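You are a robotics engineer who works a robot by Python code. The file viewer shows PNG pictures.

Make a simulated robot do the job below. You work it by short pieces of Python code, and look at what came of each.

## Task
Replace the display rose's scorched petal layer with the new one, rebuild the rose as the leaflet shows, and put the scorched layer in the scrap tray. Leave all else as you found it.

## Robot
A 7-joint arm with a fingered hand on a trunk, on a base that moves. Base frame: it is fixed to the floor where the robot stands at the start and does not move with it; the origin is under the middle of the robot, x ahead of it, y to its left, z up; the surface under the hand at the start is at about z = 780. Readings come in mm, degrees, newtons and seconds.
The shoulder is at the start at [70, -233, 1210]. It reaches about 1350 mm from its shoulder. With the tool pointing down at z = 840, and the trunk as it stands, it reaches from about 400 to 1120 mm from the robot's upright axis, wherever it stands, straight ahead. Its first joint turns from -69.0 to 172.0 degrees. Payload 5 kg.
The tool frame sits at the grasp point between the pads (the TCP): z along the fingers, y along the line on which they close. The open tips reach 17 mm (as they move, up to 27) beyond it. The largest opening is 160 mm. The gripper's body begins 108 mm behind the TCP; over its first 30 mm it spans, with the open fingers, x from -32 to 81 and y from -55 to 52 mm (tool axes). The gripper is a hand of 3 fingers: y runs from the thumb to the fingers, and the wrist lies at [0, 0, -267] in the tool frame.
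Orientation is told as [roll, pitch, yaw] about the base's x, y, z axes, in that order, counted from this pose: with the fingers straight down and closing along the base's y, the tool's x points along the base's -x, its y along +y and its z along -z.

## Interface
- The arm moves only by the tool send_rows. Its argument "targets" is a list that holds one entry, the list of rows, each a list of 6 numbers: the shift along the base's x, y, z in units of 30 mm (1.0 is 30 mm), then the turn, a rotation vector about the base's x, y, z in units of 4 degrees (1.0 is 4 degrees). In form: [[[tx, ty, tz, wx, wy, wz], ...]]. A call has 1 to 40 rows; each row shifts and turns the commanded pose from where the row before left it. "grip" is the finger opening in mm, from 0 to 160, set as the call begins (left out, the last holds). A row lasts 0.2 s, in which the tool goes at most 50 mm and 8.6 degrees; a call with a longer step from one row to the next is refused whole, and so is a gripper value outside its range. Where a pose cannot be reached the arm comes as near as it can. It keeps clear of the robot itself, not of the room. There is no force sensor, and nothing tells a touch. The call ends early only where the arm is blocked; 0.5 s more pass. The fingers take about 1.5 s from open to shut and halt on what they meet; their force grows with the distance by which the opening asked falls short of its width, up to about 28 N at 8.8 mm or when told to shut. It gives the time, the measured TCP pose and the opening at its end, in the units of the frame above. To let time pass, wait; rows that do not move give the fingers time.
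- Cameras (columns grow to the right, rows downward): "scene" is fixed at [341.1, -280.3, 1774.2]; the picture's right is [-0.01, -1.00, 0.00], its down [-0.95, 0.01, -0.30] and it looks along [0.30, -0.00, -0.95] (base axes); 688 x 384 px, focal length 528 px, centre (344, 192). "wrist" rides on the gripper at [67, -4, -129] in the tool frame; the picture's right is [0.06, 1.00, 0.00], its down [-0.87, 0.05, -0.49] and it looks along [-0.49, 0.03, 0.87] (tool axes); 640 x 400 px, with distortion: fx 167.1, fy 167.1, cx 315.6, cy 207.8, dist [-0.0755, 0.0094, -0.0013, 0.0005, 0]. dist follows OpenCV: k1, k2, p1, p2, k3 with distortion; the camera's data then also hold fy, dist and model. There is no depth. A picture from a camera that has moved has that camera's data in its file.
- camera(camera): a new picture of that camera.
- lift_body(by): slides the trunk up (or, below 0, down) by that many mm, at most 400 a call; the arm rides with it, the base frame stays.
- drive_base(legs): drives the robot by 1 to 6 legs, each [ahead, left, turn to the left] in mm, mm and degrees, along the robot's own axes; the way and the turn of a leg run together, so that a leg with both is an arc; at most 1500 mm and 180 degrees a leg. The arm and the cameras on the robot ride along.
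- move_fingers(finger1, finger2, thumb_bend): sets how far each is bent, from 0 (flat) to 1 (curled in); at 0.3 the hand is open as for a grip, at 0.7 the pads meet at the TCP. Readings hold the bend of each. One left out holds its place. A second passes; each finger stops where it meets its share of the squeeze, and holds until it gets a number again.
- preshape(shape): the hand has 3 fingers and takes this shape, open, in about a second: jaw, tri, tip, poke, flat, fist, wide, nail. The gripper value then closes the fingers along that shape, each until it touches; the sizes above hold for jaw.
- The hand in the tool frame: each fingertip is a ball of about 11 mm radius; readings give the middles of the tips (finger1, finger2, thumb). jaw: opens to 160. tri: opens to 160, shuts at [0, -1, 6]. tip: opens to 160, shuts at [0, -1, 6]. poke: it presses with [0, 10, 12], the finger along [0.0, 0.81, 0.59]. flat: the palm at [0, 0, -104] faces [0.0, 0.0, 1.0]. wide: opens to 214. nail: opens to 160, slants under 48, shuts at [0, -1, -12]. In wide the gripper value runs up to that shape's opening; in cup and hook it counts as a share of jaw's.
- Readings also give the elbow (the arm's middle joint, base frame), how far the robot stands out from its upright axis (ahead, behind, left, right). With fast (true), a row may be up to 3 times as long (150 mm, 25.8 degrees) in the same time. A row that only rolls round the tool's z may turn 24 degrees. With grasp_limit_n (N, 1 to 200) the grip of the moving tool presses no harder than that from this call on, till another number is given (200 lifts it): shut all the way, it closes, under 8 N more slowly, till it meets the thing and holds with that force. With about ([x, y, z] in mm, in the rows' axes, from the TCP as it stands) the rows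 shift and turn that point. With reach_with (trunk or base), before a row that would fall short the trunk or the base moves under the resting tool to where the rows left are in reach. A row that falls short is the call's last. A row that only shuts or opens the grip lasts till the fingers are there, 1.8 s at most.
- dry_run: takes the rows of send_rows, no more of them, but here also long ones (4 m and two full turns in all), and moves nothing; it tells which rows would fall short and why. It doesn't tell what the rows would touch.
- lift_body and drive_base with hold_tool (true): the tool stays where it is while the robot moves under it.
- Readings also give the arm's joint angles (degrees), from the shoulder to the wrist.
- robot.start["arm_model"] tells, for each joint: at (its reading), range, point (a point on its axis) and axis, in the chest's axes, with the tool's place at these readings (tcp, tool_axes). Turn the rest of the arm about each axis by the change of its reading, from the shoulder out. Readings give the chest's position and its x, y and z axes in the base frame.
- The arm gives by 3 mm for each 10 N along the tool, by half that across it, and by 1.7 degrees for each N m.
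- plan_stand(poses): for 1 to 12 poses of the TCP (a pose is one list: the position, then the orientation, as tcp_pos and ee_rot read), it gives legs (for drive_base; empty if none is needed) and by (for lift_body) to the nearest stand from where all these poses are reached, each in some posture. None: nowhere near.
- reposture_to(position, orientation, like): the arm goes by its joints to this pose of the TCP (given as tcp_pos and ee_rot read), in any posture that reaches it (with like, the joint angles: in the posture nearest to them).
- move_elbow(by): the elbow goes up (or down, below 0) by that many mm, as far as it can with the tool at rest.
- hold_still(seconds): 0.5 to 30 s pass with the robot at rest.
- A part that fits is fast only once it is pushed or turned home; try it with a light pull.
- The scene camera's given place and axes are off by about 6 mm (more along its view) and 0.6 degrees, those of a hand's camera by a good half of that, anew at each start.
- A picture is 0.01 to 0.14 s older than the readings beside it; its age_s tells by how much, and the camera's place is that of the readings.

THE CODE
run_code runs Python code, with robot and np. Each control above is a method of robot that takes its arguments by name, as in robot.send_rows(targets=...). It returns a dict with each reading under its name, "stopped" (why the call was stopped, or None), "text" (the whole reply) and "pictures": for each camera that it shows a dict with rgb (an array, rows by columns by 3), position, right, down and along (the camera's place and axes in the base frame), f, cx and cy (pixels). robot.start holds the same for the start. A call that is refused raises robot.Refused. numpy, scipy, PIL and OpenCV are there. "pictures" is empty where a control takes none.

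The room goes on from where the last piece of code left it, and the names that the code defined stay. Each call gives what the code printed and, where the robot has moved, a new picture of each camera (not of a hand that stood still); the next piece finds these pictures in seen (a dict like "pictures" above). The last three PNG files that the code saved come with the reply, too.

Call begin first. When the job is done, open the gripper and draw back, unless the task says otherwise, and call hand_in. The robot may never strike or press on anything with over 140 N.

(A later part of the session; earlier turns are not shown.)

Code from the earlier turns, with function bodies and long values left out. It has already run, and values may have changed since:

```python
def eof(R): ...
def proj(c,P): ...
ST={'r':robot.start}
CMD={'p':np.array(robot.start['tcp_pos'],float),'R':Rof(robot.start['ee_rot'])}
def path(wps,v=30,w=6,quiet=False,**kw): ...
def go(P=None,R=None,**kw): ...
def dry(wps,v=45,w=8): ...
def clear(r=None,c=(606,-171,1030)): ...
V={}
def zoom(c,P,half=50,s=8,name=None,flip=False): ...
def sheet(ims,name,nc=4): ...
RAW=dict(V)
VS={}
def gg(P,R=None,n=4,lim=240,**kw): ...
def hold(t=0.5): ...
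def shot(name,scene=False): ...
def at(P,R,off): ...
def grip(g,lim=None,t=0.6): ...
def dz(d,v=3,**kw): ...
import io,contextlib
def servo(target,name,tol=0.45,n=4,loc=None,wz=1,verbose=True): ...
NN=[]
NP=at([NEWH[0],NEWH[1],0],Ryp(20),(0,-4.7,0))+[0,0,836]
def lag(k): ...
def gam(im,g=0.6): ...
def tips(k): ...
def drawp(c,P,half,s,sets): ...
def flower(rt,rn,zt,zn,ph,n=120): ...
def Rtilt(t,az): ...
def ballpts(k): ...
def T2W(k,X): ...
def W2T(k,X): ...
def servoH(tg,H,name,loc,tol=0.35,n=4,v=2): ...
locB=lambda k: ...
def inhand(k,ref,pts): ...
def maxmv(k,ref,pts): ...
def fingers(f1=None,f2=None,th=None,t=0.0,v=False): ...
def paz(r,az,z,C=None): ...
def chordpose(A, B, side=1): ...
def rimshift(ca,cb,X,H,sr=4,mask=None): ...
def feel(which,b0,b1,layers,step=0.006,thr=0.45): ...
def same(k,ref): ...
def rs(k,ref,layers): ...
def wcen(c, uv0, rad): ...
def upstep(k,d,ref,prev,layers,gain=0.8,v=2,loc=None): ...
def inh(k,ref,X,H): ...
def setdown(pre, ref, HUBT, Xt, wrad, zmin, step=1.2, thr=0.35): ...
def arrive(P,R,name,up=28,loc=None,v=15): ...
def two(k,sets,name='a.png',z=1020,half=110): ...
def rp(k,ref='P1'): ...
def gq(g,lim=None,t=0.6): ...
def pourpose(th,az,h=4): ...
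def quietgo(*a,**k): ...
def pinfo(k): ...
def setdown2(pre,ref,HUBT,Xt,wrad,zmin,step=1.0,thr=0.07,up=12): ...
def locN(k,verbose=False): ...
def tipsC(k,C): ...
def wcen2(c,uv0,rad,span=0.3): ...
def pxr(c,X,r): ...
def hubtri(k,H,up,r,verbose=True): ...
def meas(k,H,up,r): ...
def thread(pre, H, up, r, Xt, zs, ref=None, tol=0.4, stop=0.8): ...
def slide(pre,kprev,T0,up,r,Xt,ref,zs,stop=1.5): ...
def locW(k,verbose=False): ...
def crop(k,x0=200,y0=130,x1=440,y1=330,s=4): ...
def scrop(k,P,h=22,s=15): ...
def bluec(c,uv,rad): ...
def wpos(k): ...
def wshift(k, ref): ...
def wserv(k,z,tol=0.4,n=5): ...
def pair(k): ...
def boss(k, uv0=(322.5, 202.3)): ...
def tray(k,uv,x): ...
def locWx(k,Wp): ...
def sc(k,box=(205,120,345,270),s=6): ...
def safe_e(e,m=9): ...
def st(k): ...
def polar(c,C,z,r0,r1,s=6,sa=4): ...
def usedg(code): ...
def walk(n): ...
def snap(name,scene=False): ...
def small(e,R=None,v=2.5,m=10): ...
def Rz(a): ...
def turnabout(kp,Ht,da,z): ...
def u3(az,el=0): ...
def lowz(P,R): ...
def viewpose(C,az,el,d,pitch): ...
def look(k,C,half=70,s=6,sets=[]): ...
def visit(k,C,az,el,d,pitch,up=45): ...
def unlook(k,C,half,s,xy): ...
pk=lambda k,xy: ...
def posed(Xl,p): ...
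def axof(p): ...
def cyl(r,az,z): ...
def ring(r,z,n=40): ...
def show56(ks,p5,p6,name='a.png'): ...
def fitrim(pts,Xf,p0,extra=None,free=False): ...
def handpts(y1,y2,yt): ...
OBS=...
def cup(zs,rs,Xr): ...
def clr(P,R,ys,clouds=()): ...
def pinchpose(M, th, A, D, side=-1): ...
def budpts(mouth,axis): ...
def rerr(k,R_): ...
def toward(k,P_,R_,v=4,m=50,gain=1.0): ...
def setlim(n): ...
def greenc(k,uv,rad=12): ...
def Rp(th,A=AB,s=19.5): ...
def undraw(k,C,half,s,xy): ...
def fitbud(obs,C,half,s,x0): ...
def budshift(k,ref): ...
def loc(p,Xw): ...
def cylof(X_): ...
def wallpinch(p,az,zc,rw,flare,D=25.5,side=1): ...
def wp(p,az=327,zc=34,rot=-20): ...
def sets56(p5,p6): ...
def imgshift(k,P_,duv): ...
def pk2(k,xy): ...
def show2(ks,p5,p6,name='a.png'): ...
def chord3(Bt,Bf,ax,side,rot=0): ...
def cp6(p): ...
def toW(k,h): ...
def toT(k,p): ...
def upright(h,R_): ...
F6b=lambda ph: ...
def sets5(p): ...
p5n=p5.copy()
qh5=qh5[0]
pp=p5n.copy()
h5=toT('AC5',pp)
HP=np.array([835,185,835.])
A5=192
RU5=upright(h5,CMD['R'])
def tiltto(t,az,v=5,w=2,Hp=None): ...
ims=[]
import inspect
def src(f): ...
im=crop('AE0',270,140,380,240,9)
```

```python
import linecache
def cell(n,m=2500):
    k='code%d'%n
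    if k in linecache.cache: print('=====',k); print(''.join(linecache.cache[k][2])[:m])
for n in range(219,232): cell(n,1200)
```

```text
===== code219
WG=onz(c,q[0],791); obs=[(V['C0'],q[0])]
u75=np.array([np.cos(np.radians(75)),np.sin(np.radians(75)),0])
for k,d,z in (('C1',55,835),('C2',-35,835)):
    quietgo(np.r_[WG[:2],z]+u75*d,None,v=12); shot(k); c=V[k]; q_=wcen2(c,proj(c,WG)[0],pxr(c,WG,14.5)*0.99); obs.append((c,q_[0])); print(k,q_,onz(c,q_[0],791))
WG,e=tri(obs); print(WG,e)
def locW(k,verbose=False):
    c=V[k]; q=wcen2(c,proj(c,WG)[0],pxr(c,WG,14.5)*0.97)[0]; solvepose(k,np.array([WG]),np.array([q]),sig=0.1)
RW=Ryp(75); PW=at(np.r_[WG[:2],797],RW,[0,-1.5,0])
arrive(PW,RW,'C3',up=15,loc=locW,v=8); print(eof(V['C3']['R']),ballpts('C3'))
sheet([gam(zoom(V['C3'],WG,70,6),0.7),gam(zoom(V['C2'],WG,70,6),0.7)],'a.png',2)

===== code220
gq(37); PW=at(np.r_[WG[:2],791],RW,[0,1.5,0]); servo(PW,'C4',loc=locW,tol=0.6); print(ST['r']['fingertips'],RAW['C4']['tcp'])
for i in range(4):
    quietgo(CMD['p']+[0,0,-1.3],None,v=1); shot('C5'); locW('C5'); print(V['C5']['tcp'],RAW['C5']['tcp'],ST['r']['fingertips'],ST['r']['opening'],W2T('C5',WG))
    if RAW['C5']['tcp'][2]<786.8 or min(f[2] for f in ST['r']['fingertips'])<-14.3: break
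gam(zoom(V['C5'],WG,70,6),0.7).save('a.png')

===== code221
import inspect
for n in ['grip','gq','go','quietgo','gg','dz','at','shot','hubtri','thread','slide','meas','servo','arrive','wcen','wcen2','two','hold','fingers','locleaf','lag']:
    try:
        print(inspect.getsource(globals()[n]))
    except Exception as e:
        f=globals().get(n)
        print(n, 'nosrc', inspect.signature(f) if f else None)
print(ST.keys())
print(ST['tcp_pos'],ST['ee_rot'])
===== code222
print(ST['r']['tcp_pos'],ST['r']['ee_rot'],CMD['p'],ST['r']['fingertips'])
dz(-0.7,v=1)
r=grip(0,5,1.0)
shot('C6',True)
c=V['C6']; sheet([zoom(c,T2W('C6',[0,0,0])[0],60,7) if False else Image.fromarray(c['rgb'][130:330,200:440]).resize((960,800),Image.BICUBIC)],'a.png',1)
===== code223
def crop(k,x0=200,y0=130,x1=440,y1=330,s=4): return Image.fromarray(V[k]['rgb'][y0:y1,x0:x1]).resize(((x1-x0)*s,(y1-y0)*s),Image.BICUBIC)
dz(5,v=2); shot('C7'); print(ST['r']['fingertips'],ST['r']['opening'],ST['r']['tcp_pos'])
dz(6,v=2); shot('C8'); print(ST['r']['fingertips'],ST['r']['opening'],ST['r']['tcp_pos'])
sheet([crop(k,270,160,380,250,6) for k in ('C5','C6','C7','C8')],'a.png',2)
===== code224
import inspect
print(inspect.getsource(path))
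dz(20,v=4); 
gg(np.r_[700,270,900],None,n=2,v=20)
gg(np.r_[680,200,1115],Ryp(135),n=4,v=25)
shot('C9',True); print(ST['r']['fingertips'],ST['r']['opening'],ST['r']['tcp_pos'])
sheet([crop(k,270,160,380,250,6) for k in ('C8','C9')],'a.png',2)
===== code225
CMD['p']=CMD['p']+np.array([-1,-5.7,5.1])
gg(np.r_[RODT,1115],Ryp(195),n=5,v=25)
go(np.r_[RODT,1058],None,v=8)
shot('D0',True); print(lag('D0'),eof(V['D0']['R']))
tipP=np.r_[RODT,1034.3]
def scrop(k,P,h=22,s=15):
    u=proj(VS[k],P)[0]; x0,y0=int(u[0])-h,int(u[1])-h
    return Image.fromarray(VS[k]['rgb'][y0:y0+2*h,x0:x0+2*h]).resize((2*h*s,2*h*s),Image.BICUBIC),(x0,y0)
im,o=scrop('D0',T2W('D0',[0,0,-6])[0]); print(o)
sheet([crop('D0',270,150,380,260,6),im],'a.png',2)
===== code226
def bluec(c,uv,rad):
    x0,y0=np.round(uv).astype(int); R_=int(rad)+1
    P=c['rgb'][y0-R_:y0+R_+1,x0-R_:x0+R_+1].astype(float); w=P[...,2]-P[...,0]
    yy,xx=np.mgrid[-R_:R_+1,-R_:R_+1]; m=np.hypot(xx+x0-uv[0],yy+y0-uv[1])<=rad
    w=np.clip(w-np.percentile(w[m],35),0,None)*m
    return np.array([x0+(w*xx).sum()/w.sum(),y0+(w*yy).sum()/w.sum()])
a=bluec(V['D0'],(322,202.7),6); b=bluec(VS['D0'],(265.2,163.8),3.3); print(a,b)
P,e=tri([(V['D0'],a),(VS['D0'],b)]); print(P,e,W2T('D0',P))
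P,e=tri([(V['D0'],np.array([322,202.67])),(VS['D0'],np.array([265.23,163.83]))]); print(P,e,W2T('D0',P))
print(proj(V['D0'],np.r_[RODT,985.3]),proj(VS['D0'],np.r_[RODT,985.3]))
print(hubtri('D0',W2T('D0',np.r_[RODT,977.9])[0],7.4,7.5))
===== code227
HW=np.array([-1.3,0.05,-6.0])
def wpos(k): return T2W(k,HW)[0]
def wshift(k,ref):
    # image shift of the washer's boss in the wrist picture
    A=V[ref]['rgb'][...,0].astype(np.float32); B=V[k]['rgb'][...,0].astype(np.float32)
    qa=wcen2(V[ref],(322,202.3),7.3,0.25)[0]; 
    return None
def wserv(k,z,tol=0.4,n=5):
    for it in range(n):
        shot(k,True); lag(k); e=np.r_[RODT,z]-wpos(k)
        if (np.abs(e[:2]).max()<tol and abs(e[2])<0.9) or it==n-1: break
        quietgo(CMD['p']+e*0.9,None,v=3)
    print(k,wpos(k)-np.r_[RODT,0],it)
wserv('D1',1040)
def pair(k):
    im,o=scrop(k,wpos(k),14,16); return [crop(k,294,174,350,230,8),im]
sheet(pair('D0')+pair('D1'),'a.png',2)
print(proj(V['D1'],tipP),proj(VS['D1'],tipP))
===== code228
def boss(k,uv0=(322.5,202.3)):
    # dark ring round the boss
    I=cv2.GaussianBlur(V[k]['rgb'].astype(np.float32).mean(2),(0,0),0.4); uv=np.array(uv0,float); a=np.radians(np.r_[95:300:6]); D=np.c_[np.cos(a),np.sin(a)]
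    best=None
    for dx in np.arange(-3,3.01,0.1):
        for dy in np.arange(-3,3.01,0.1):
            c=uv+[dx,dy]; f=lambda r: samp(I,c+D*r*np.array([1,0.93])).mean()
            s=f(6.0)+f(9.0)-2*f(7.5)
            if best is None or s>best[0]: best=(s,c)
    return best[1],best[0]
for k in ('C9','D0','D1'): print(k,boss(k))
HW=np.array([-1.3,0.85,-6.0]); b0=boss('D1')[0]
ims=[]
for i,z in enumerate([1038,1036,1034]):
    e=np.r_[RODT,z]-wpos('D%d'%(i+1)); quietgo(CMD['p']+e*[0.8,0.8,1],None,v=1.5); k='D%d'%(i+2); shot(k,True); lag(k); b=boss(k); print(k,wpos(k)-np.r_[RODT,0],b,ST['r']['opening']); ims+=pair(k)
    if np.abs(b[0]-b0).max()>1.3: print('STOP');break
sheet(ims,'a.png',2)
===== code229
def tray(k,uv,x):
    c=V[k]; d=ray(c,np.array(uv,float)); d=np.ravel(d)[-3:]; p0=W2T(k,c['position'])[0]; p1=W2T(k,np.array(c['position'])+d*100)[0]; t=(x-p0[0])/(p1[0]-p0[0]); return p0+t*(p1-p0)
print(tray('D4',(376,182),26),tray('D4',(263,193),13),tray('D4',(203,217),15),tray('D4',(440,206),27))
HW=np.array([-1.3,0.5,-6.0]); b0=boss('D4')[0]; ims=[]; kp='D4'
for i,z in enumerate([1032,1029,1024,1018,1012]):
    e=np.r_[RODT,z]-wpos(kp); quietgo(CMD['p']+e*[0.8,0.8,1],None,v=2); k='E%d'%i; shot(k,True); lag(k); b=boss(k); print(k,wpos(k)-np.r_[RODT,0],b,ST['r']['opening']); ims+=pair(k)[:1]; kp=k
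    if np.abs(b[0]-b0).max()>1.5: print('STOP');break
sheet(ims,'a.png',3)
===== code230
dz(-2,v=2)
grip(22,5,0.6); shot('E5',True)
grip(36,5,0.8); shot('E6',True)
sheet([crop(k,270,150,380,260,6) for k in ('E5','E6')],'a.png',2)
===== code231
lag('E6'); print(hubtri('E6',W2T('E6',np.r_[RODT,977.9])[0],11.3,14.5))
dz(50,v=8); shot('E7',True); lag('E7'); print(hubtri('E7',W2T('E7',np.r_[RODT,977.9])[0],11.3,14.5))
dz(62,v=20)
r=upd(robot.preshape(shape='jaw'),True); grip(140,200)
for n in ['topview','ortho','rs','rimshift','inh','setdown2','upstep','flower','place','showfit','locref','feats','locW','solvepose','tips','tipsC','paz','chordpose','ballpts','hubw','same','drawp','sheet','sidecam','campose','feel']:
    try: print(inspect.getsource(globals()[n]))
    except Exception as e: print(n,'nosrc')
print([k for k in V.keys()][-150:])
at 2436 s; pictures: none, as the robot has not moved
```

```python
print(V['C8'].keys(), RAW['C8'].keys())
for k in ('C5','C6','C8','D4','E4','E5','E6'):
    print(k,{a:b for a,b in V[k].items() if a in ('tips','bend','opening','fingertips')})
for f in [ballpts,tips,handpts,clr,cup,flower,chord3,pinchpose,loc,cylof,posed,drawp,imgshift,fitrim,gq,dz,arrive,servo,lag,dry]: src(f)
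sheet([gam(crop(k,180,130,460,330,3),0.6) for k in ('C5','C8','D4','E6')],'a.png',2)
sheet([gam(zoom(VS[k],V[k]['tcp']+[0,0,25],80,6),0.6) for k in ('D0','D4')],'b.png',2)
```

```text
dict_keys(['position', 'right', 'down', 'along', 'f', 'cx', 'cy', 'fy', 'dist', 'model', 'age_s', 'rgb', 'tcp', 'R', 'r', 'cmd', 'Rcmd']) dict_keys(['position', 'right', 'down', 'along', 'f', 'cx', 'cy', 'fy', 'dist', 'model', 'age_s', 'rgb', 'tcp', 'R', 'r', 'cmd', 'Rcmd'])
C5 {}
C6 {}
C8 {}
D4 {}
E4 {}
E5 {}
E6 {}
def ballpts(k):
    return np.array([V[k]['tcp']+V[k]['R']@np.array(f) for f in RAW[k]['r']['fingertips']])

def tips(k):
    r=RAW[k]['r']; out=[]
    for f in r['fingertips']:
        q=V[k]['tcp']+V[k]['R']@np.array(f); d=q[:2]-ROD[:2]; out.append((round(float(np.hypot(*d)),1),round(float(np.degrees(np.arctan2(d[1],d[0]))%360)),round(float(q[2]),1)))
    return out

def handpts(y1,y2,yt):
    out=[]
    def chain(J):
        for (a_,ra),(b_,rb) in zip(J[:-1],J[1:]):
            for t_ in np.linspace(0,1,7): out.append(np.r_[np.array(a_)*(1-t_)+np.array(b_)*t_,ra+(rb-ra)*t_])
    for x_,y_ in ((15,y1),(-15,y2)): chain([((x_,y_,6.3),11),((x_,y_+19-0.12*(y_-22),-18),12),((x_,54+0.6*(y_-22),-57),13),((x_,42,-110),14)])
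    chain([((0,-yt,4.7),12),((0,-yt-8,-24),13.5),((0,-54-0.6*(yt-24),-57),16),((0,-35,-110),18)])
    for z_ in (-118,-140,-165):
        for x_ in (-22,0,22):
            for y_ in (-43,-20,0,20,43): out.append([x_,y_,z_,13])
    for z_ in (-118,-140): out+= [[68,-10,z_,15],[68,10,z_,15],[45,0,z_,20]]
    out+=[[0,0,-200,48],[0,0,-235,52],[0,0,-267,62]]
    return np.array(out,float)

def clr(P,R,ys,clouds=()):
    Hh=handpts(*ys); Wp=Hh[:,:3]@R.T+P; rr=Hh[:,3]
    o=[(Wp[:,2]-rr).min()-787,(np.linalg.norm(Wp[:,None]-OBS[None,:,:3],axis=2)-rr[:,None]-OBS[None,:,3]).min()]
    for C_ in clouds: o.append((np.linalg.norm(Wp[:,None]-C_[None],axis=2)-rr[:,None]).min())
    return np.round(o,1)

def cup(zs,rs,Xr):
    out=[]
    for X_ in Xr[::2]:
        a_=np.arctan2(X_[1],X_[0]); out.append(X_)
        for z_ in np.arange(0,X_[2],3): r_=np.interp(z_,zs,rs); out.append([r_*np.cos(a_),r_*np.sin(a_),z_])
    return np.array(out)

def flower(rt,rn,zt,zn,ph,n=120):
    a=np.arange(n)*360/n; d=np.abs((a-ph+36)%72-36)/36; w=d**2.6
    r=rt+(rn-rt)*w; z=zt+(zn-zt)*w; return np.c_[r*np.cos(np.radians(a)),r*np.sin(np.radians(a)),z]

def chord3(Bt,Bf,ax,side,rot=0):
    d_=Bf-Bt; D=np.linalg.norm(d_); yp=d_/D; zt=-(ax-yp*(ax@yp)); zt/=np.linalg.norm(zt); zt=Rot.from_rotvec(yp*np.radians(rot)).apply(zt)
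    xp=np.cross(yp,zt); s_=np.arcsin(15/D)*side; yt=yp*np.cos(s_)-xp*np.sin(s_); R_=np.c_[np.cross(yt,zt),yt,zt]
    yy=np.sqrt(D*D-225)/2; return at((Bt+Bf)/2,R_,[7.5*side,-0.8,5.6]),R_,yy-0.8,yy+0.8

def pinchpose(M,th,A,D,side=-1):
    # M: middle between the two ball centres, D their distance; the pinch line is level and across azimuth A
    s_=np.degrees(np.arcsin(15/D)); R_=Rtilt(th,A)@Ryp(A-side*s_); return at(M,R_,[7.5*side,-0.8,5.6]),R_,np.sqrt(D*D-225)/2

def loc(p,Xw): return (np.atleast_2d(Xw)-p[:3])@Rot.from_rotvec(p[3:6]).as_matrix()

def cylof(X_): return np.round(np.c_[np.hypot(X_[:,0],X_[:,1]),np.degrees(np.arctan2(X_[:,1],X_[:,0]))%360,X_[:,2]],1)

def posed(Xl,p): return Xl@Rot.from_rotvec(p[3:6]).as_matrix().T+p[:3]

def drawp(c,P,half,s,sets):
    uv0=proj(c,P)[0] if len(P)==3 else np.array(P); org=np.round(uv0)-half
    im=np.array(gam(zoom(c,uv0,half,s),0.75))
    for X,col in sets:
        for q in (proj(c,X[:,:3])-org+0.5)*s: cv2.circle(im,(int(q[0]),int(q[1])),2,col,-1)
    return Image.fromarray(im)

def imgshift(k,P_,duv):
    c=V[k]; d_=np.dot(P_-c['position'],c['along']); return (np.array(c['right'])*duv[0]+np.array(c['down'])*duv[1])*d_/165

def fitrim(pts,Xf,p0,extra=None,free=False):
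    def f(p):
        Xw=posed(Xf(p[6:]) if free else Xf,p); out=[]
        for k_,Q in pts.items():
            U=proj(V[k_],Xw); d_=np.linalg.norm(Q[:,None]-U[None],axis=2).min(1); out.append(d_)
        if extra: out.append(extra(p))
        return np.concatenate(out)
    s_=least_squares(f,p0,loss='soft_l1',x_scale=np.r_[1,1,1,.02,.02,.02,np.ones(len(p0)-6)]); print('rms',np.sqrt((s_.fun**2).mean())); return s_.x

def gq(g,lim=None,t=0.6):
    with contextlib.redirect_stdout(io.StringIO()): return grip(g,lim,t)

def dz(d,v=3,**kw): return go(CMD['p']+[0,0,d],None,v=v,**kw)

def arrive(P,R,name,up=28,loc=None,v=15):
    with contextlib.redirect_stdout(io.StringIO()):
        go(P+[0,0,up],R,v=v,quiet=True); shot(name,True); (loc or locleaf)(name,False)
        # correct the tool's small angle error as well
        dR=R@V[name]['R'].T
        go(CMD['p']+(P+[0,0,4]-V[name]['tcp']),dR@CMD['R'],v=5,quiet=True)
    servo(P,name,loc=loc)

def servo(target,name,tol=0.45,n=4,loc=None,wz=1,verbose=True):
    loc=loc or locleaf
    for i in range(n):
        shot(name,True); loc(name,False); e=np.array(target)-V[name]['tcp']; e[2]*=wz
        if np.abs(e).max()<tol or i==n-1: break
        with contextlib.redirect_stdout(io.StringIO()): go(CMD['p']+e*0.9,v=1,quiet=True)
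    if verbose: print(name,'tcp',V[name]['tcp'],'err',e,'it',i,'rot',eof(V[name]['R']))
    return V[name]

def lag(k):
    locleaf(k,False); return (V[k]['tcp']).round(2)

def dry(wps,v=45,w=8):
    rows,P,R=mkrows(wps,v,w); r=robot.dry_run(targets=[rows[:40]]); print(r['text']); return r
at 2436 s; pictures: a.png, b.png
```

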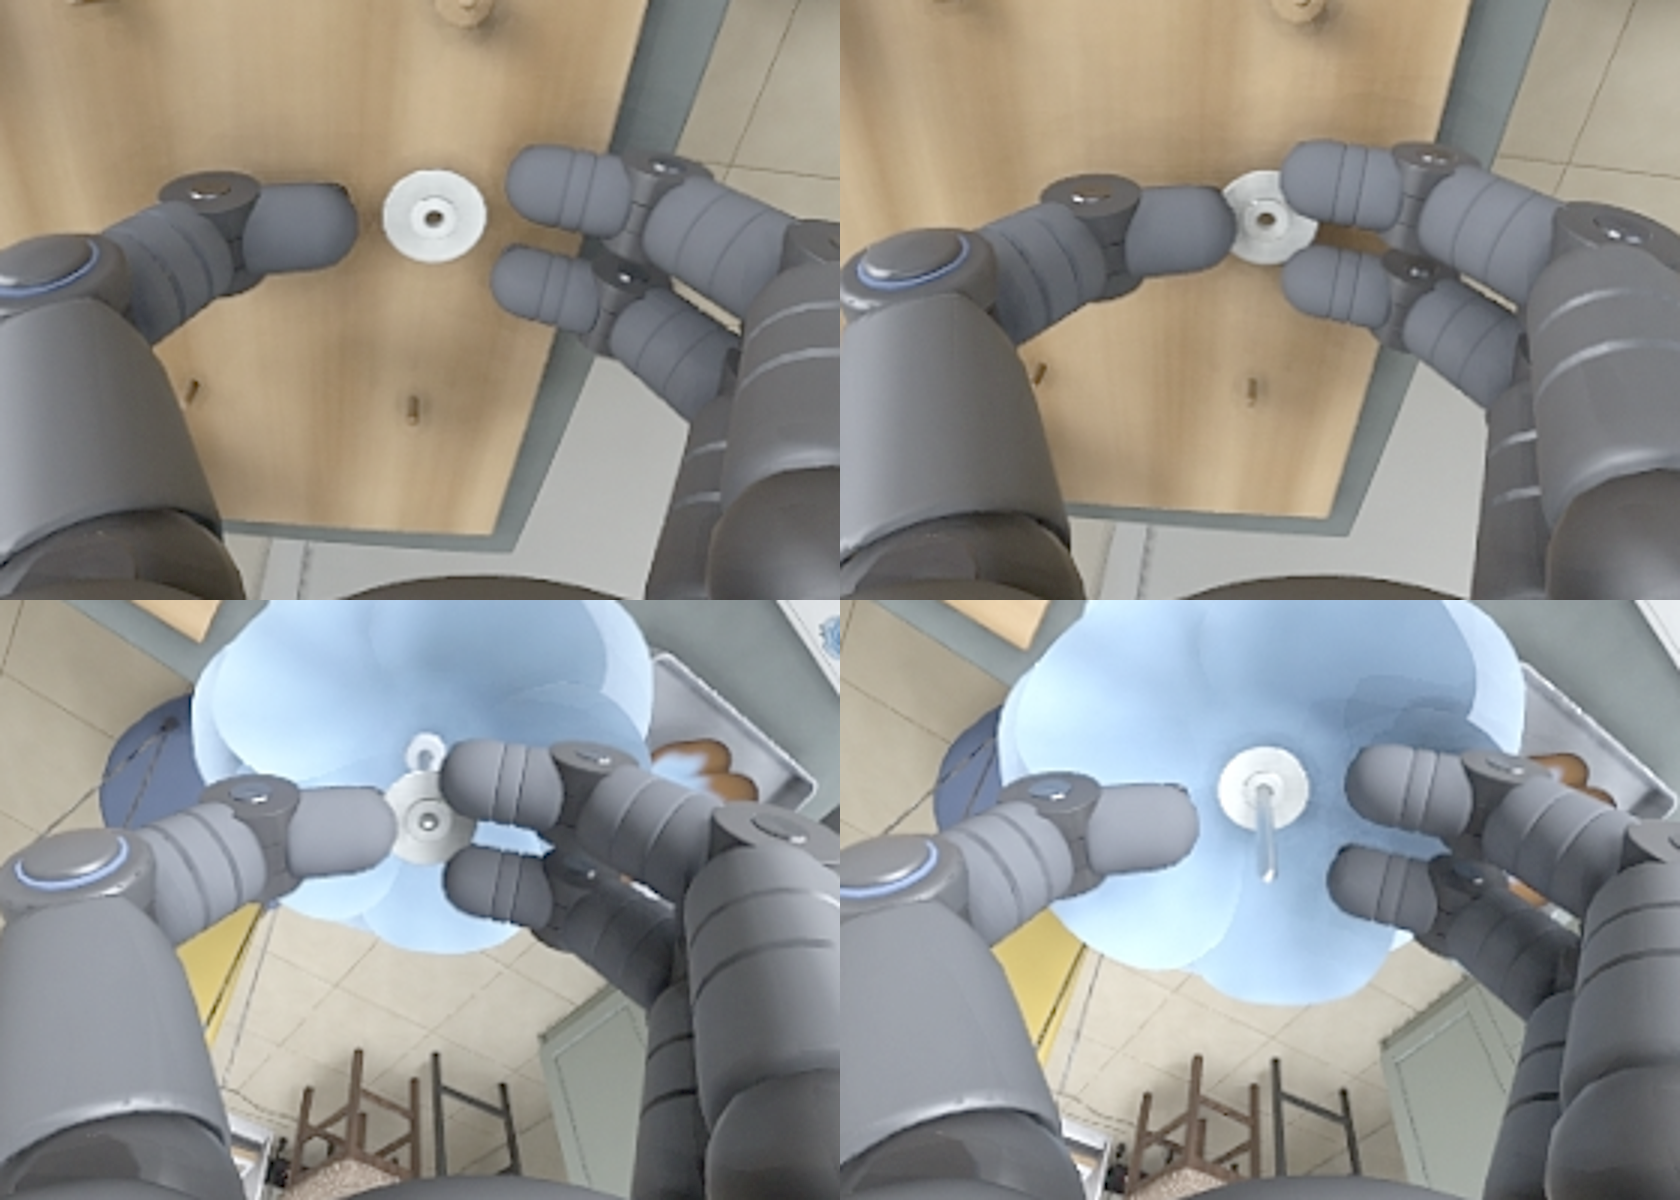

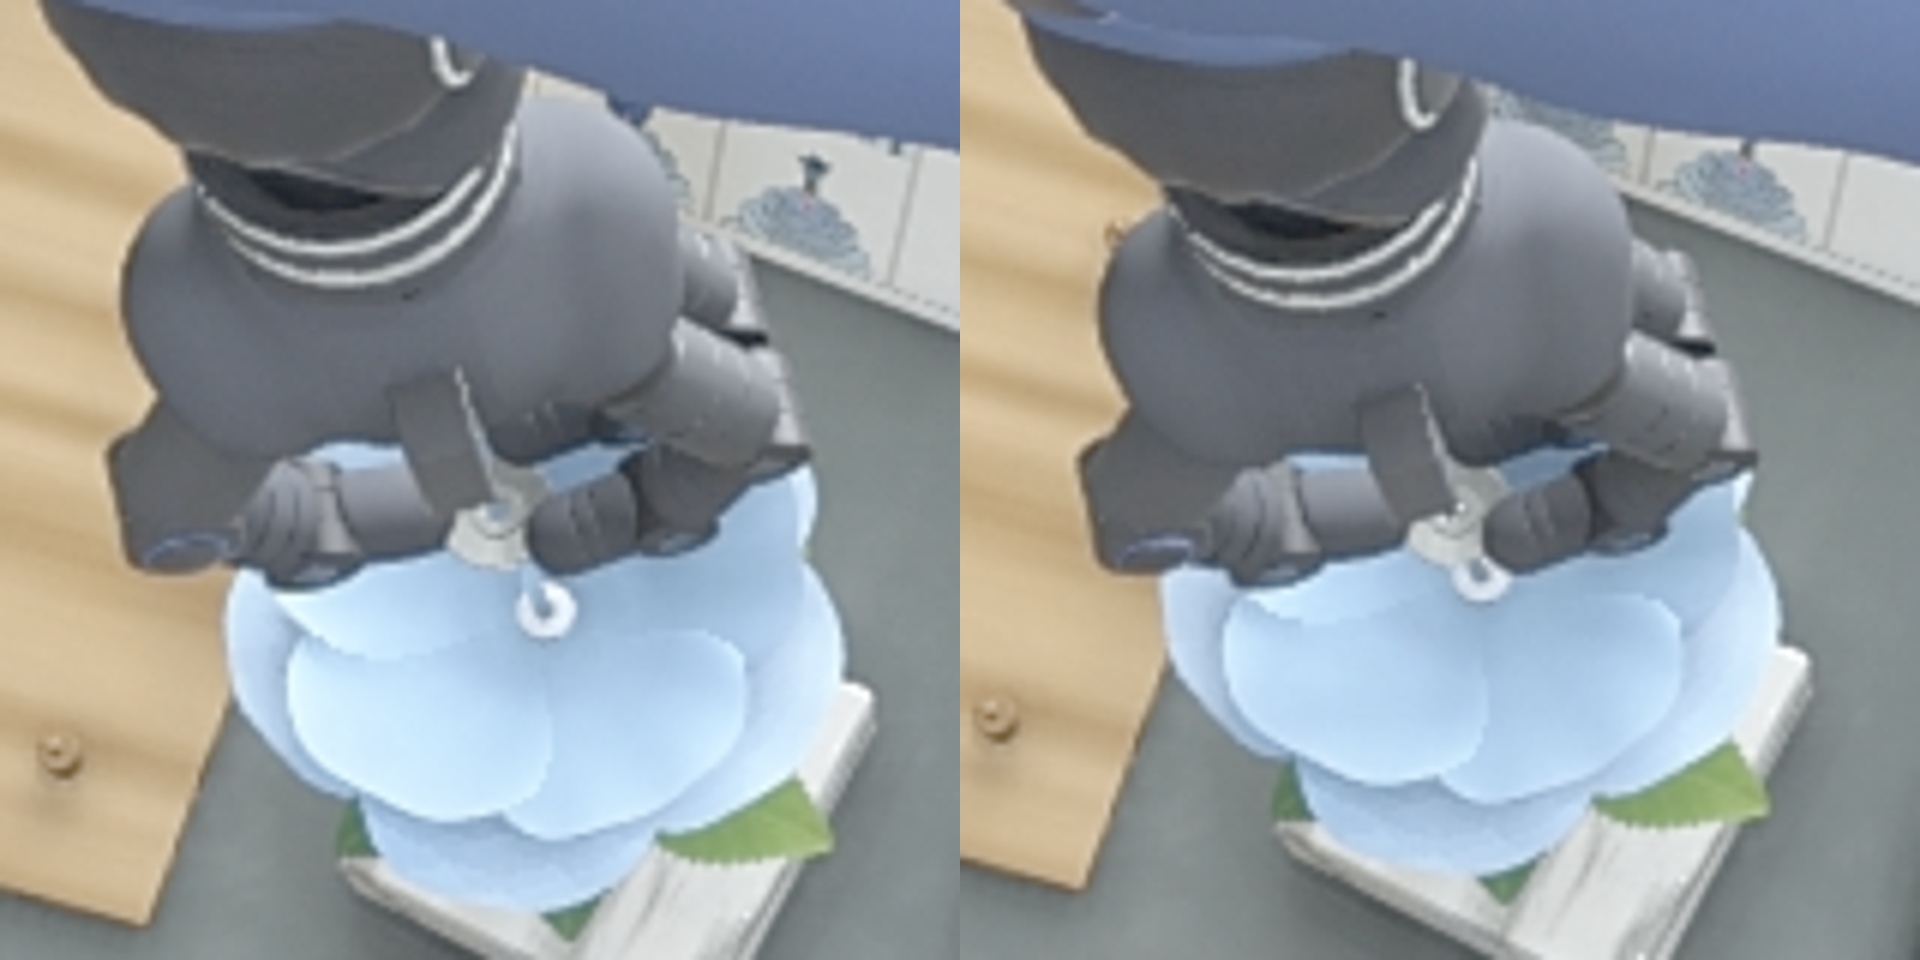

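```python
for k in ('C5','C6','C7','C8','D4','E4','E5','E6','h_jaw_26','h_tip_26','h_tri_26','h_nail_26','h_jaw_50','h_tip_50','h_nail_50'):
    r=V[k]['r']; print(k,r['opening'],r['fingertips'],r['bend'])
sheet([gam(crop(k,180,130,460,330,3),0.6) for k in ('h_jaw_26','h_tip_26','h_tri_26','h_nail_26')],'a.png',2)
print([ (n,type(globals()[n])) for n in ('HANDM','NP','NN','THUMB')])
try:
    for a in (NP,NN): print(np.round(np.array(a),1)[:5])
except Exception as e: print(e)
```

```text
C5 36.9 [[15.4, 28.5, -12.1], [-15.6, 29.5, -11.7], [-0.6, -30.6, -13.5]] [0.65, 0.65, 0.51]
C6 10.7 [[15.0, 12.1, -11.6], [-15.5, 15.0, -12.6], [0.0, -20.6, -13.3]] [0.74, 0.73, 0.56]
C7 9.7 [[15.0, 12.1, -11.6], [-15.5, 15.0, -12.6], [0.0, -20.6, -13.3]] [0.74, 0.73, 0.56]
C8 9.7 [[15.0, 12.1, -11.6], [-15.5, 15.0, -12.6], [0.0, -20.6, -13.3]] [0.74, 0.73, 0.56]
D4 10.3 [[15.8, 12.6, -11.5], [-15.1, 15.0, -11.8], [0.3, -19.7, -13.7]] [0.74, 0.73, 0.56]
E4 9.2 [[15.2, 11.6, -11.2], [-15.1, 15.0, -11.8], [0.0, -20.2, -12.9]] [0.74, 0.72, 0.57]
E5 20.9 [[15.0, 21.5, -11.6], [-15.0, 20.9, -12.7], [-0.5, -22.9, -13.4]] [0.7, 0.7, 0.55]
E6 34.9 [[15.3, 28.5, -12.1], [-14.3, 27.7, -12.4], [0.1, -29.8, -14.0]] [0.66, 0.66, 0.51]
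h_jaw_26 25.5 [[14.9, 24.0, 6.0], [-15.6, 23.0, 6.8], [-0.4, -25.1, 4.4]] [0.63, 0.63, 0.64]
h_tip_26 26.3 [[14.6, 24.4, 5.5], [-15.0, 23.0, 5.3], [-0.4, -25.0, 5.0]] [0.63, 0.64, 0.63]
h_tri_26 25.7 [[14.8, 23.4, 6.6], [-15.5, 22.7, 7.2], [-0.2, -24.8, 4.9]] [0.64, 0.64, 0.63]
h_nail_26 24.7 [[14.8, 22.9, -11.5], [-15.2, 22.8, -11.7], [0.4, -26.2, -12.9]] [0.69, 0.69, 0.54]
h_jaw_50 48.6 [[15.2, 34.8, 7.8], [-14.8, 35.3, 7.0], [-0.4, -37.3, 5.5]] [0.58, 0.58, 0.58]
h_tip_50 50.9 [[15.4, 36.1, 5.5], [-15.3, 35.0, 6.0], [-0.4, -37.3, 5.5]] [0.58, 0.58, 0.57]
h_nail_50 50.0 [[14.6, 36.2, -11.3], [-15.7, 34.5, -9.7], [0.3, -37.0, -10.5]] [0.61, 0.61, 0.45]
[('HANDM', <class 'numpy.ndarray'>), ('NP', <class 'numpy.ndarray'>), ('NN', <class 'list'>), ('THUMB', <class 'numpy.ndarray'>)]
[923.9 -33.3 836. ]
[[258.5 104.1]
 [291.8 166.4]
 [354.  160.5]
 [375.4  87.5]
 [311.3  42.2]]
at 2436 s; pictures: a.png
```

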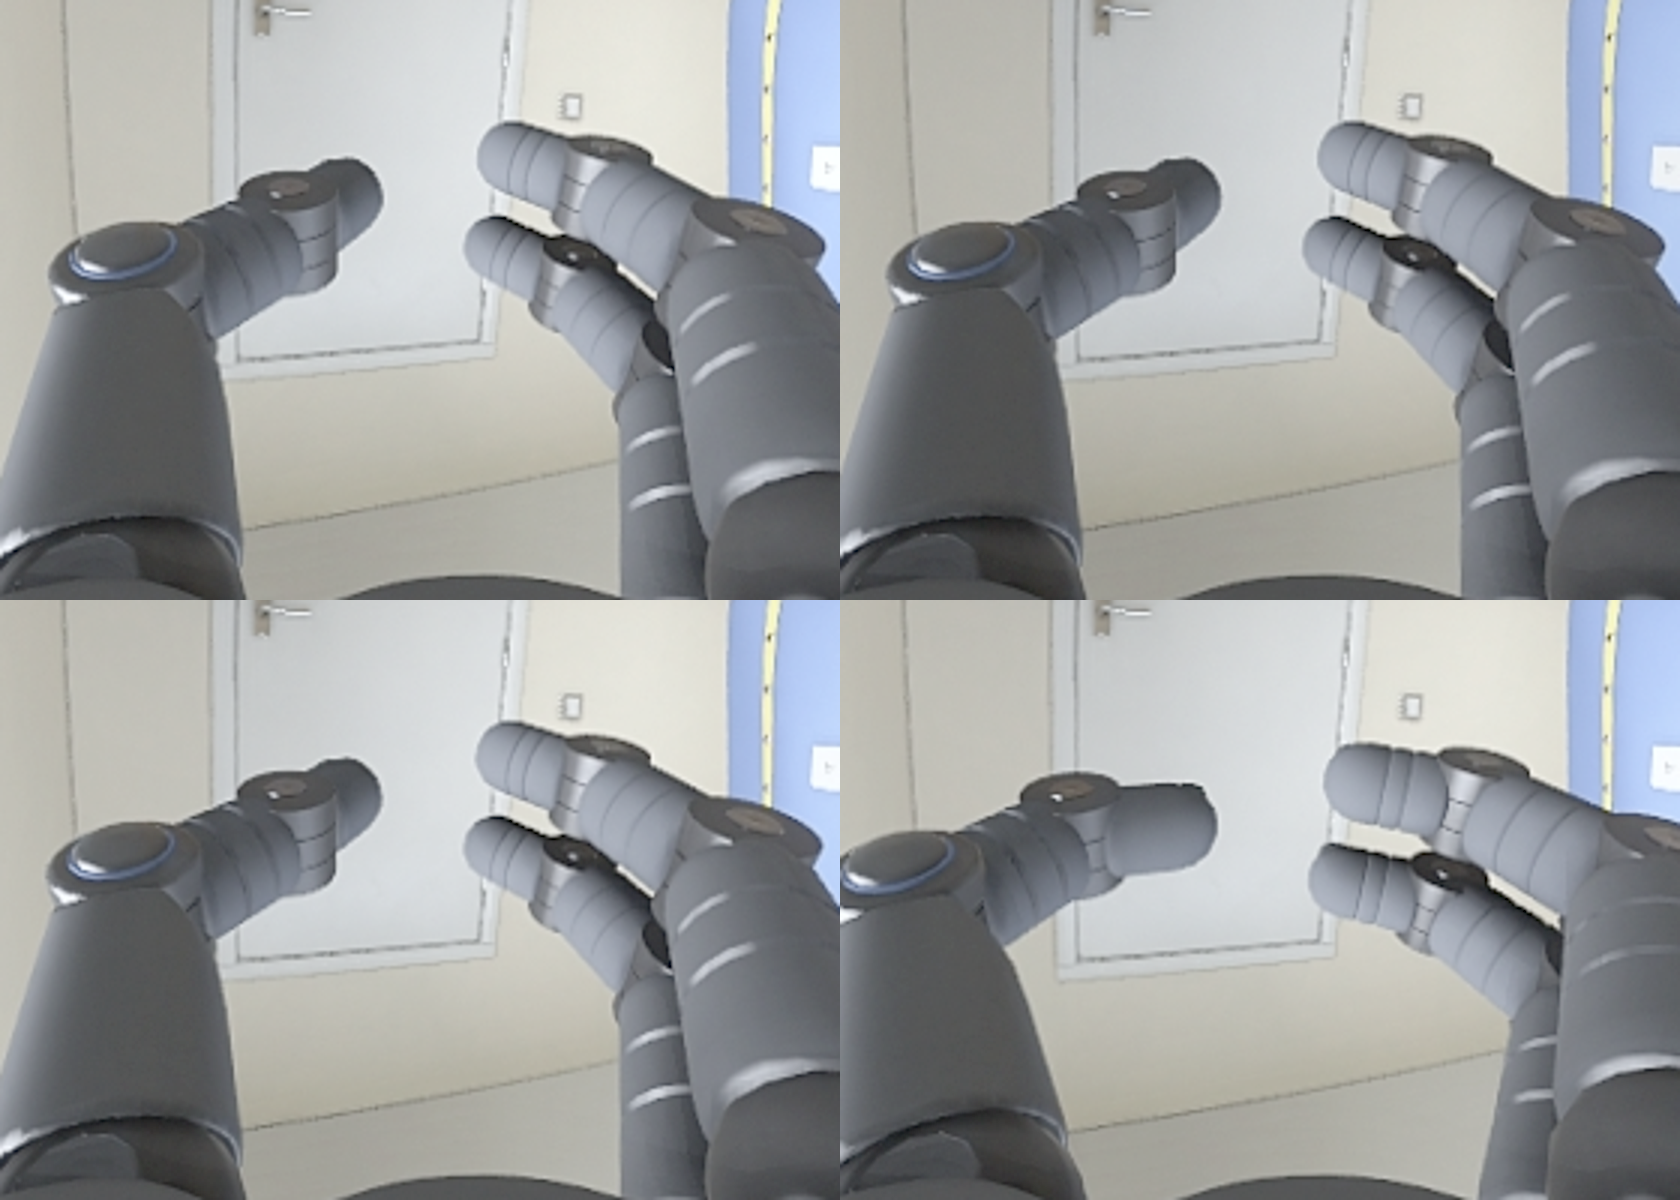

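```python
print(axof(p5n),p5n,V['AC5']['tcp'],V['AC5']['cmd'],eof(V['AC5']['R']),eof(V['AC5']['Rcmd']))
pAC=toW('AC5',h5); a5,t5,az5=axof(pAC)
lo=loc(pAC,pAC[:3]+[0,0,-30])[0]; print('lowest local az',np.degrees(np.arctan2(lo[1],lo[0]))%360)
print(OBS.round(0)[:, :].tolist()[:40])
SH=np.array([958-pAC[0],228-pAC[1],0.]); print(SH,pAC[:3]+SH)
print(clr(V['AC5']['tcp']+SH,V['AC5']['R'],(50,50,52)))
Wl=posed(cup([0,5,15,27,38,48],[7.5,13,24,31,35,38],flower(38,34.5,48,38,36,360)),pAC)+SH
print((np.linalg.norm(Wl[:,None]-OBS[None,:,:3],axis=2)-OBS[None,:,3]).min(), Wl[:,2].min())
dry([(CMD['p']+[0,0,20],None),(V['AC5']['cmd']+SH+[0,0,50],V['AC5']['Rcmd']),(V['AC5']['cmd']+SH,None)]);
```

```text
(array([-0.83, -0.18,  0.52]), np.float64(58.41045531083416), np.float64(192.05559212876386)) [863.02 162.66 800.31   0.25  -0.99  -0.08] [833.56 156.62 819.93] [833.95 155.11 820.99] [  21.45   55.6  -142.11] [  18.24   55.68 -143.74]
lowest local az 196.83979401097736
[[702.0, -18.0, 790.0, 2.0], [702.0, -18.0, 794.0, 2.0], [702.0, -18.0, 798.0, 2.0], [719.0, 50.0, 790.0, 2.0], [719.0, 50.0, 794.0, 2.0], [719.0, 50.0, 798.0, 2.0], [744.0, 113.0, 790.0, 2.0], [744.0, 113.0, 794.0, 2.0], [744.0, 113.0, 798.0, 2.0], [759.0, 162.0, 790.0, 2.0], [759.0, 162.0, 794.0, 2.0], [759.0, 162.0, 798.0, 2.0], [773.0, 211.0, 790.0, 2.0], [773.0, 211.0, 794.0, 2.0], [773.0, 211.0, 798.0, 2.0], [724.0, 359.0, 790.0, 2.0], [724.0, 359.0, 794.0, 2.0], [724.0, 359.0, 798.0, 2.0], [801.0, 337.0, 790.0, 2.0], [801.0, 337.0, 794.0, 2.0], [801.0, 337.0, 798.0, 2.0], [879.0, 317.0, 790.0, 2.0], [879.0, 317.0, 794.0, 2.0], [879.0, 317.0, 798.0, 2.0], [867.0, 177.0, 793.0, 9.0], [867.0, 177.0, 803.0, 2.0], [867.0, 177.0, 807.0, 2.0], [834.0, 87.0, 793.0, 9.0], [834.0, 87.0, 803.0, 2.0], [834.0, 87.0, 807.0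, 2.0], [796.0, -22.0, 793.0, 9.0], [796.0, -22.0, 803.0, 2.0], [796.0, -22.0, 807.0, 2.0], [979.0, 110.0, 793.0, 9.0], [979.0, 110.0, 803.0, 2.0], [979.0, 110.0, 807.0, 2.0], [1014.0, 281.0, 793.0, 9.0], [1014.0, 281.0, 803.0, 2.0], [1014.0, 281.0, 807.0, 2.0], [925.0, -37.0, 793.0, 9.0]]
[95.12 65.72  0.  ] [958.   228.   800.24]
[ 7.7 34.1]
36.62836691669424 787.65699199557
every row is in reach
fingertips at the last pose, as now bent (base frame): [[953.0, 192.0, 837.0], [940.0, 182.0, 812.0], [919.0, 260.0, 808.0]]
at 2436 s; pictures: scene, wrist
```

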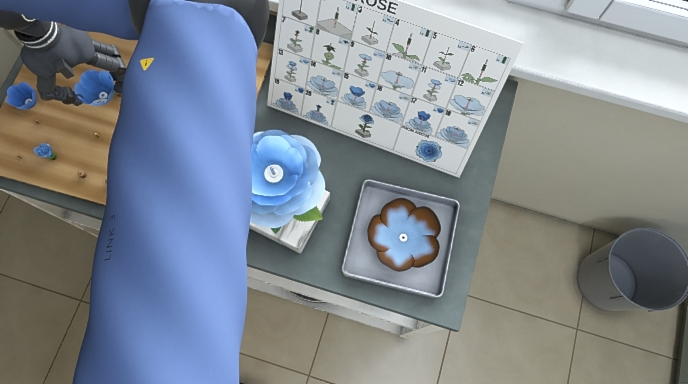

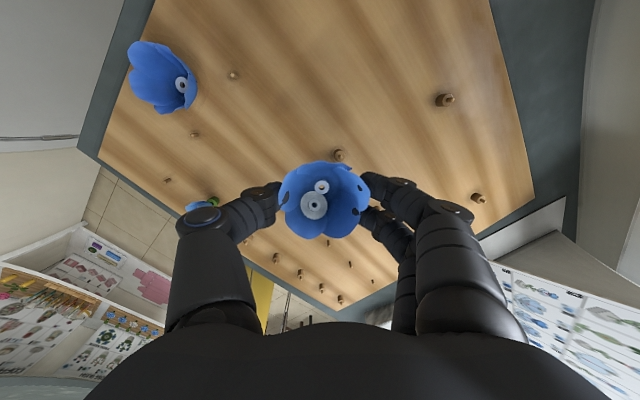

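```python
sheet([gam(crop(k_,290,165,350,230,10),0.8) for k_ in ('AC8','AD48','AD38','AD30','AD22','AE0')],'a.png',3)
Cw=T2W('AE0',h5[:3])[0]+[0,0,20]
gam(zoom(VS['AE0'],Cw,25,18),0.9).save('b.png')
print(proj(VS['AE0'],Cw),proj(VS['AE0'],T2W('AE0',h5[:3])[0]+[0,0,7.4]))
```

```text
[[100.56  93.6 ]] [[103.34  96.64]]
at 2436 s; pictures: a.png, b.png
```

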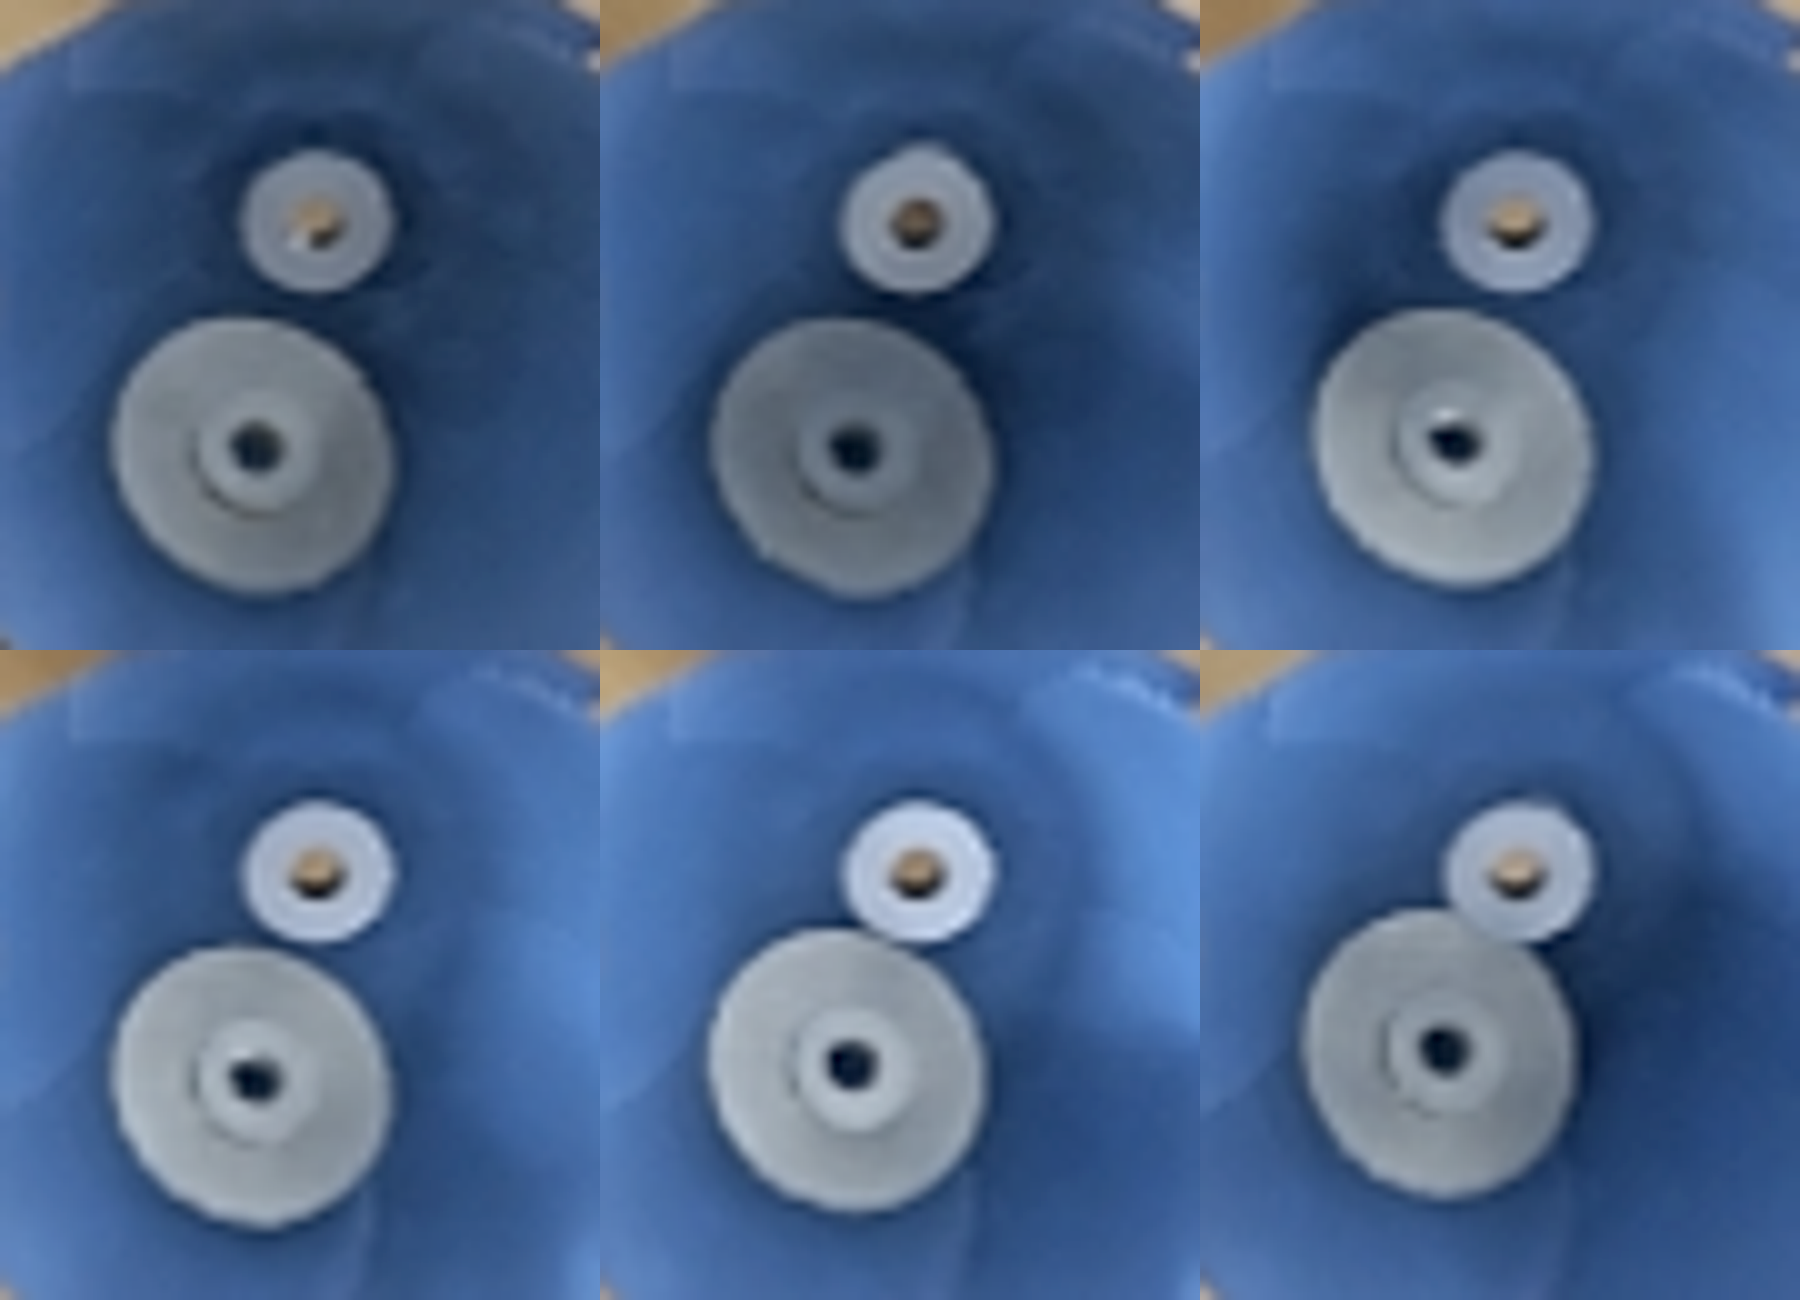

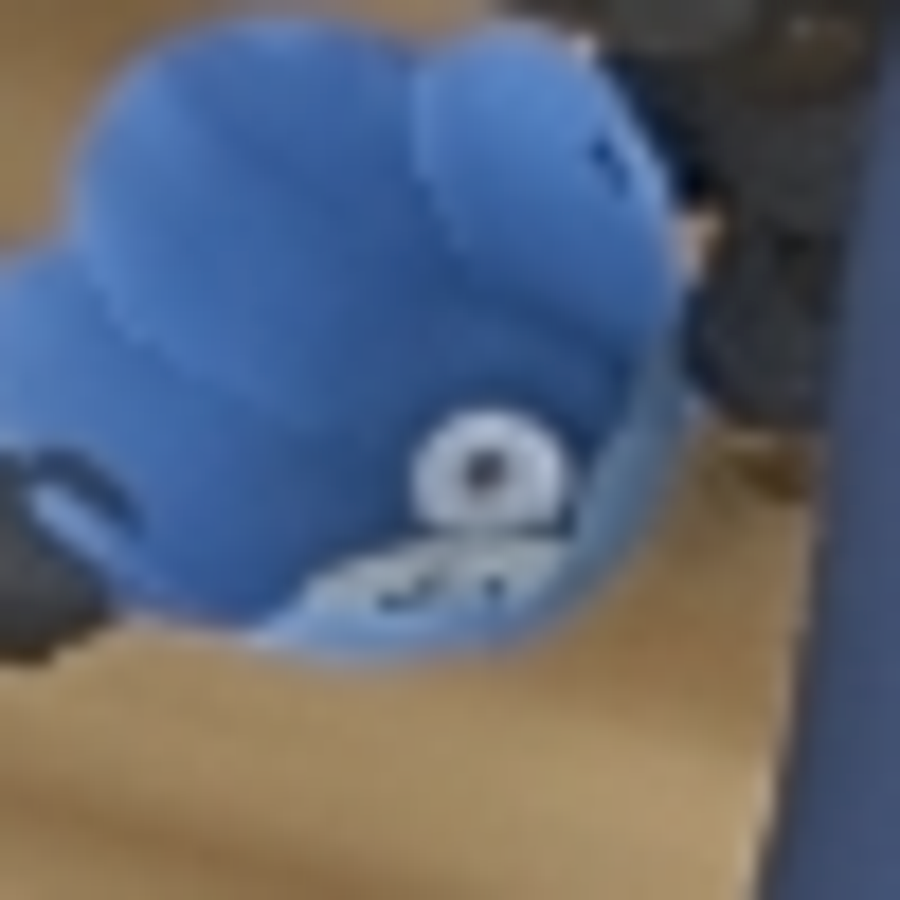

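```python
PL=V['AC5']['tcp']+SH; RL=V['AC5']['R'].copy(); PLc=V['AC5']['cmd']+SH; RLc=V['AC5']['Rcmd'].copy()
with contextlib.redirect_stdout(io.StringIO()):
    gg(np.r_[940,222,885],None,n=1,v=12,lim=220)
    gg(PLc+[0,0,45],RLc,n=3,v=10,w=4,lim=200)
print(clear(),ST['r']['elbow'],ST['r']['joint angles'])
quietgo(PLc+[0,0,10],None,v=6); shot('AF0',True); print(V['AF0']['tcp']-PL,rerr('AF0',RL),clear(),wcen2(V['AF0'],qh5,7.3)[0]-qh5)
crop('AF0',200,100,440,300,5).save('a.png')
```

```text
[330, 246, 321, 363, 389] [628.0, -194.9, 1361.0] [89.4, 9.2, -129.0, 92.4, -20.9, -55.3, -140.4]
[-0.62 -0.33  8.19] [0.2  0.06 0.22] [314, 232, 315, 366, 396] [ 0.4  -0.02]
at 2445 s; pictures: scene, wrist, a.png
```

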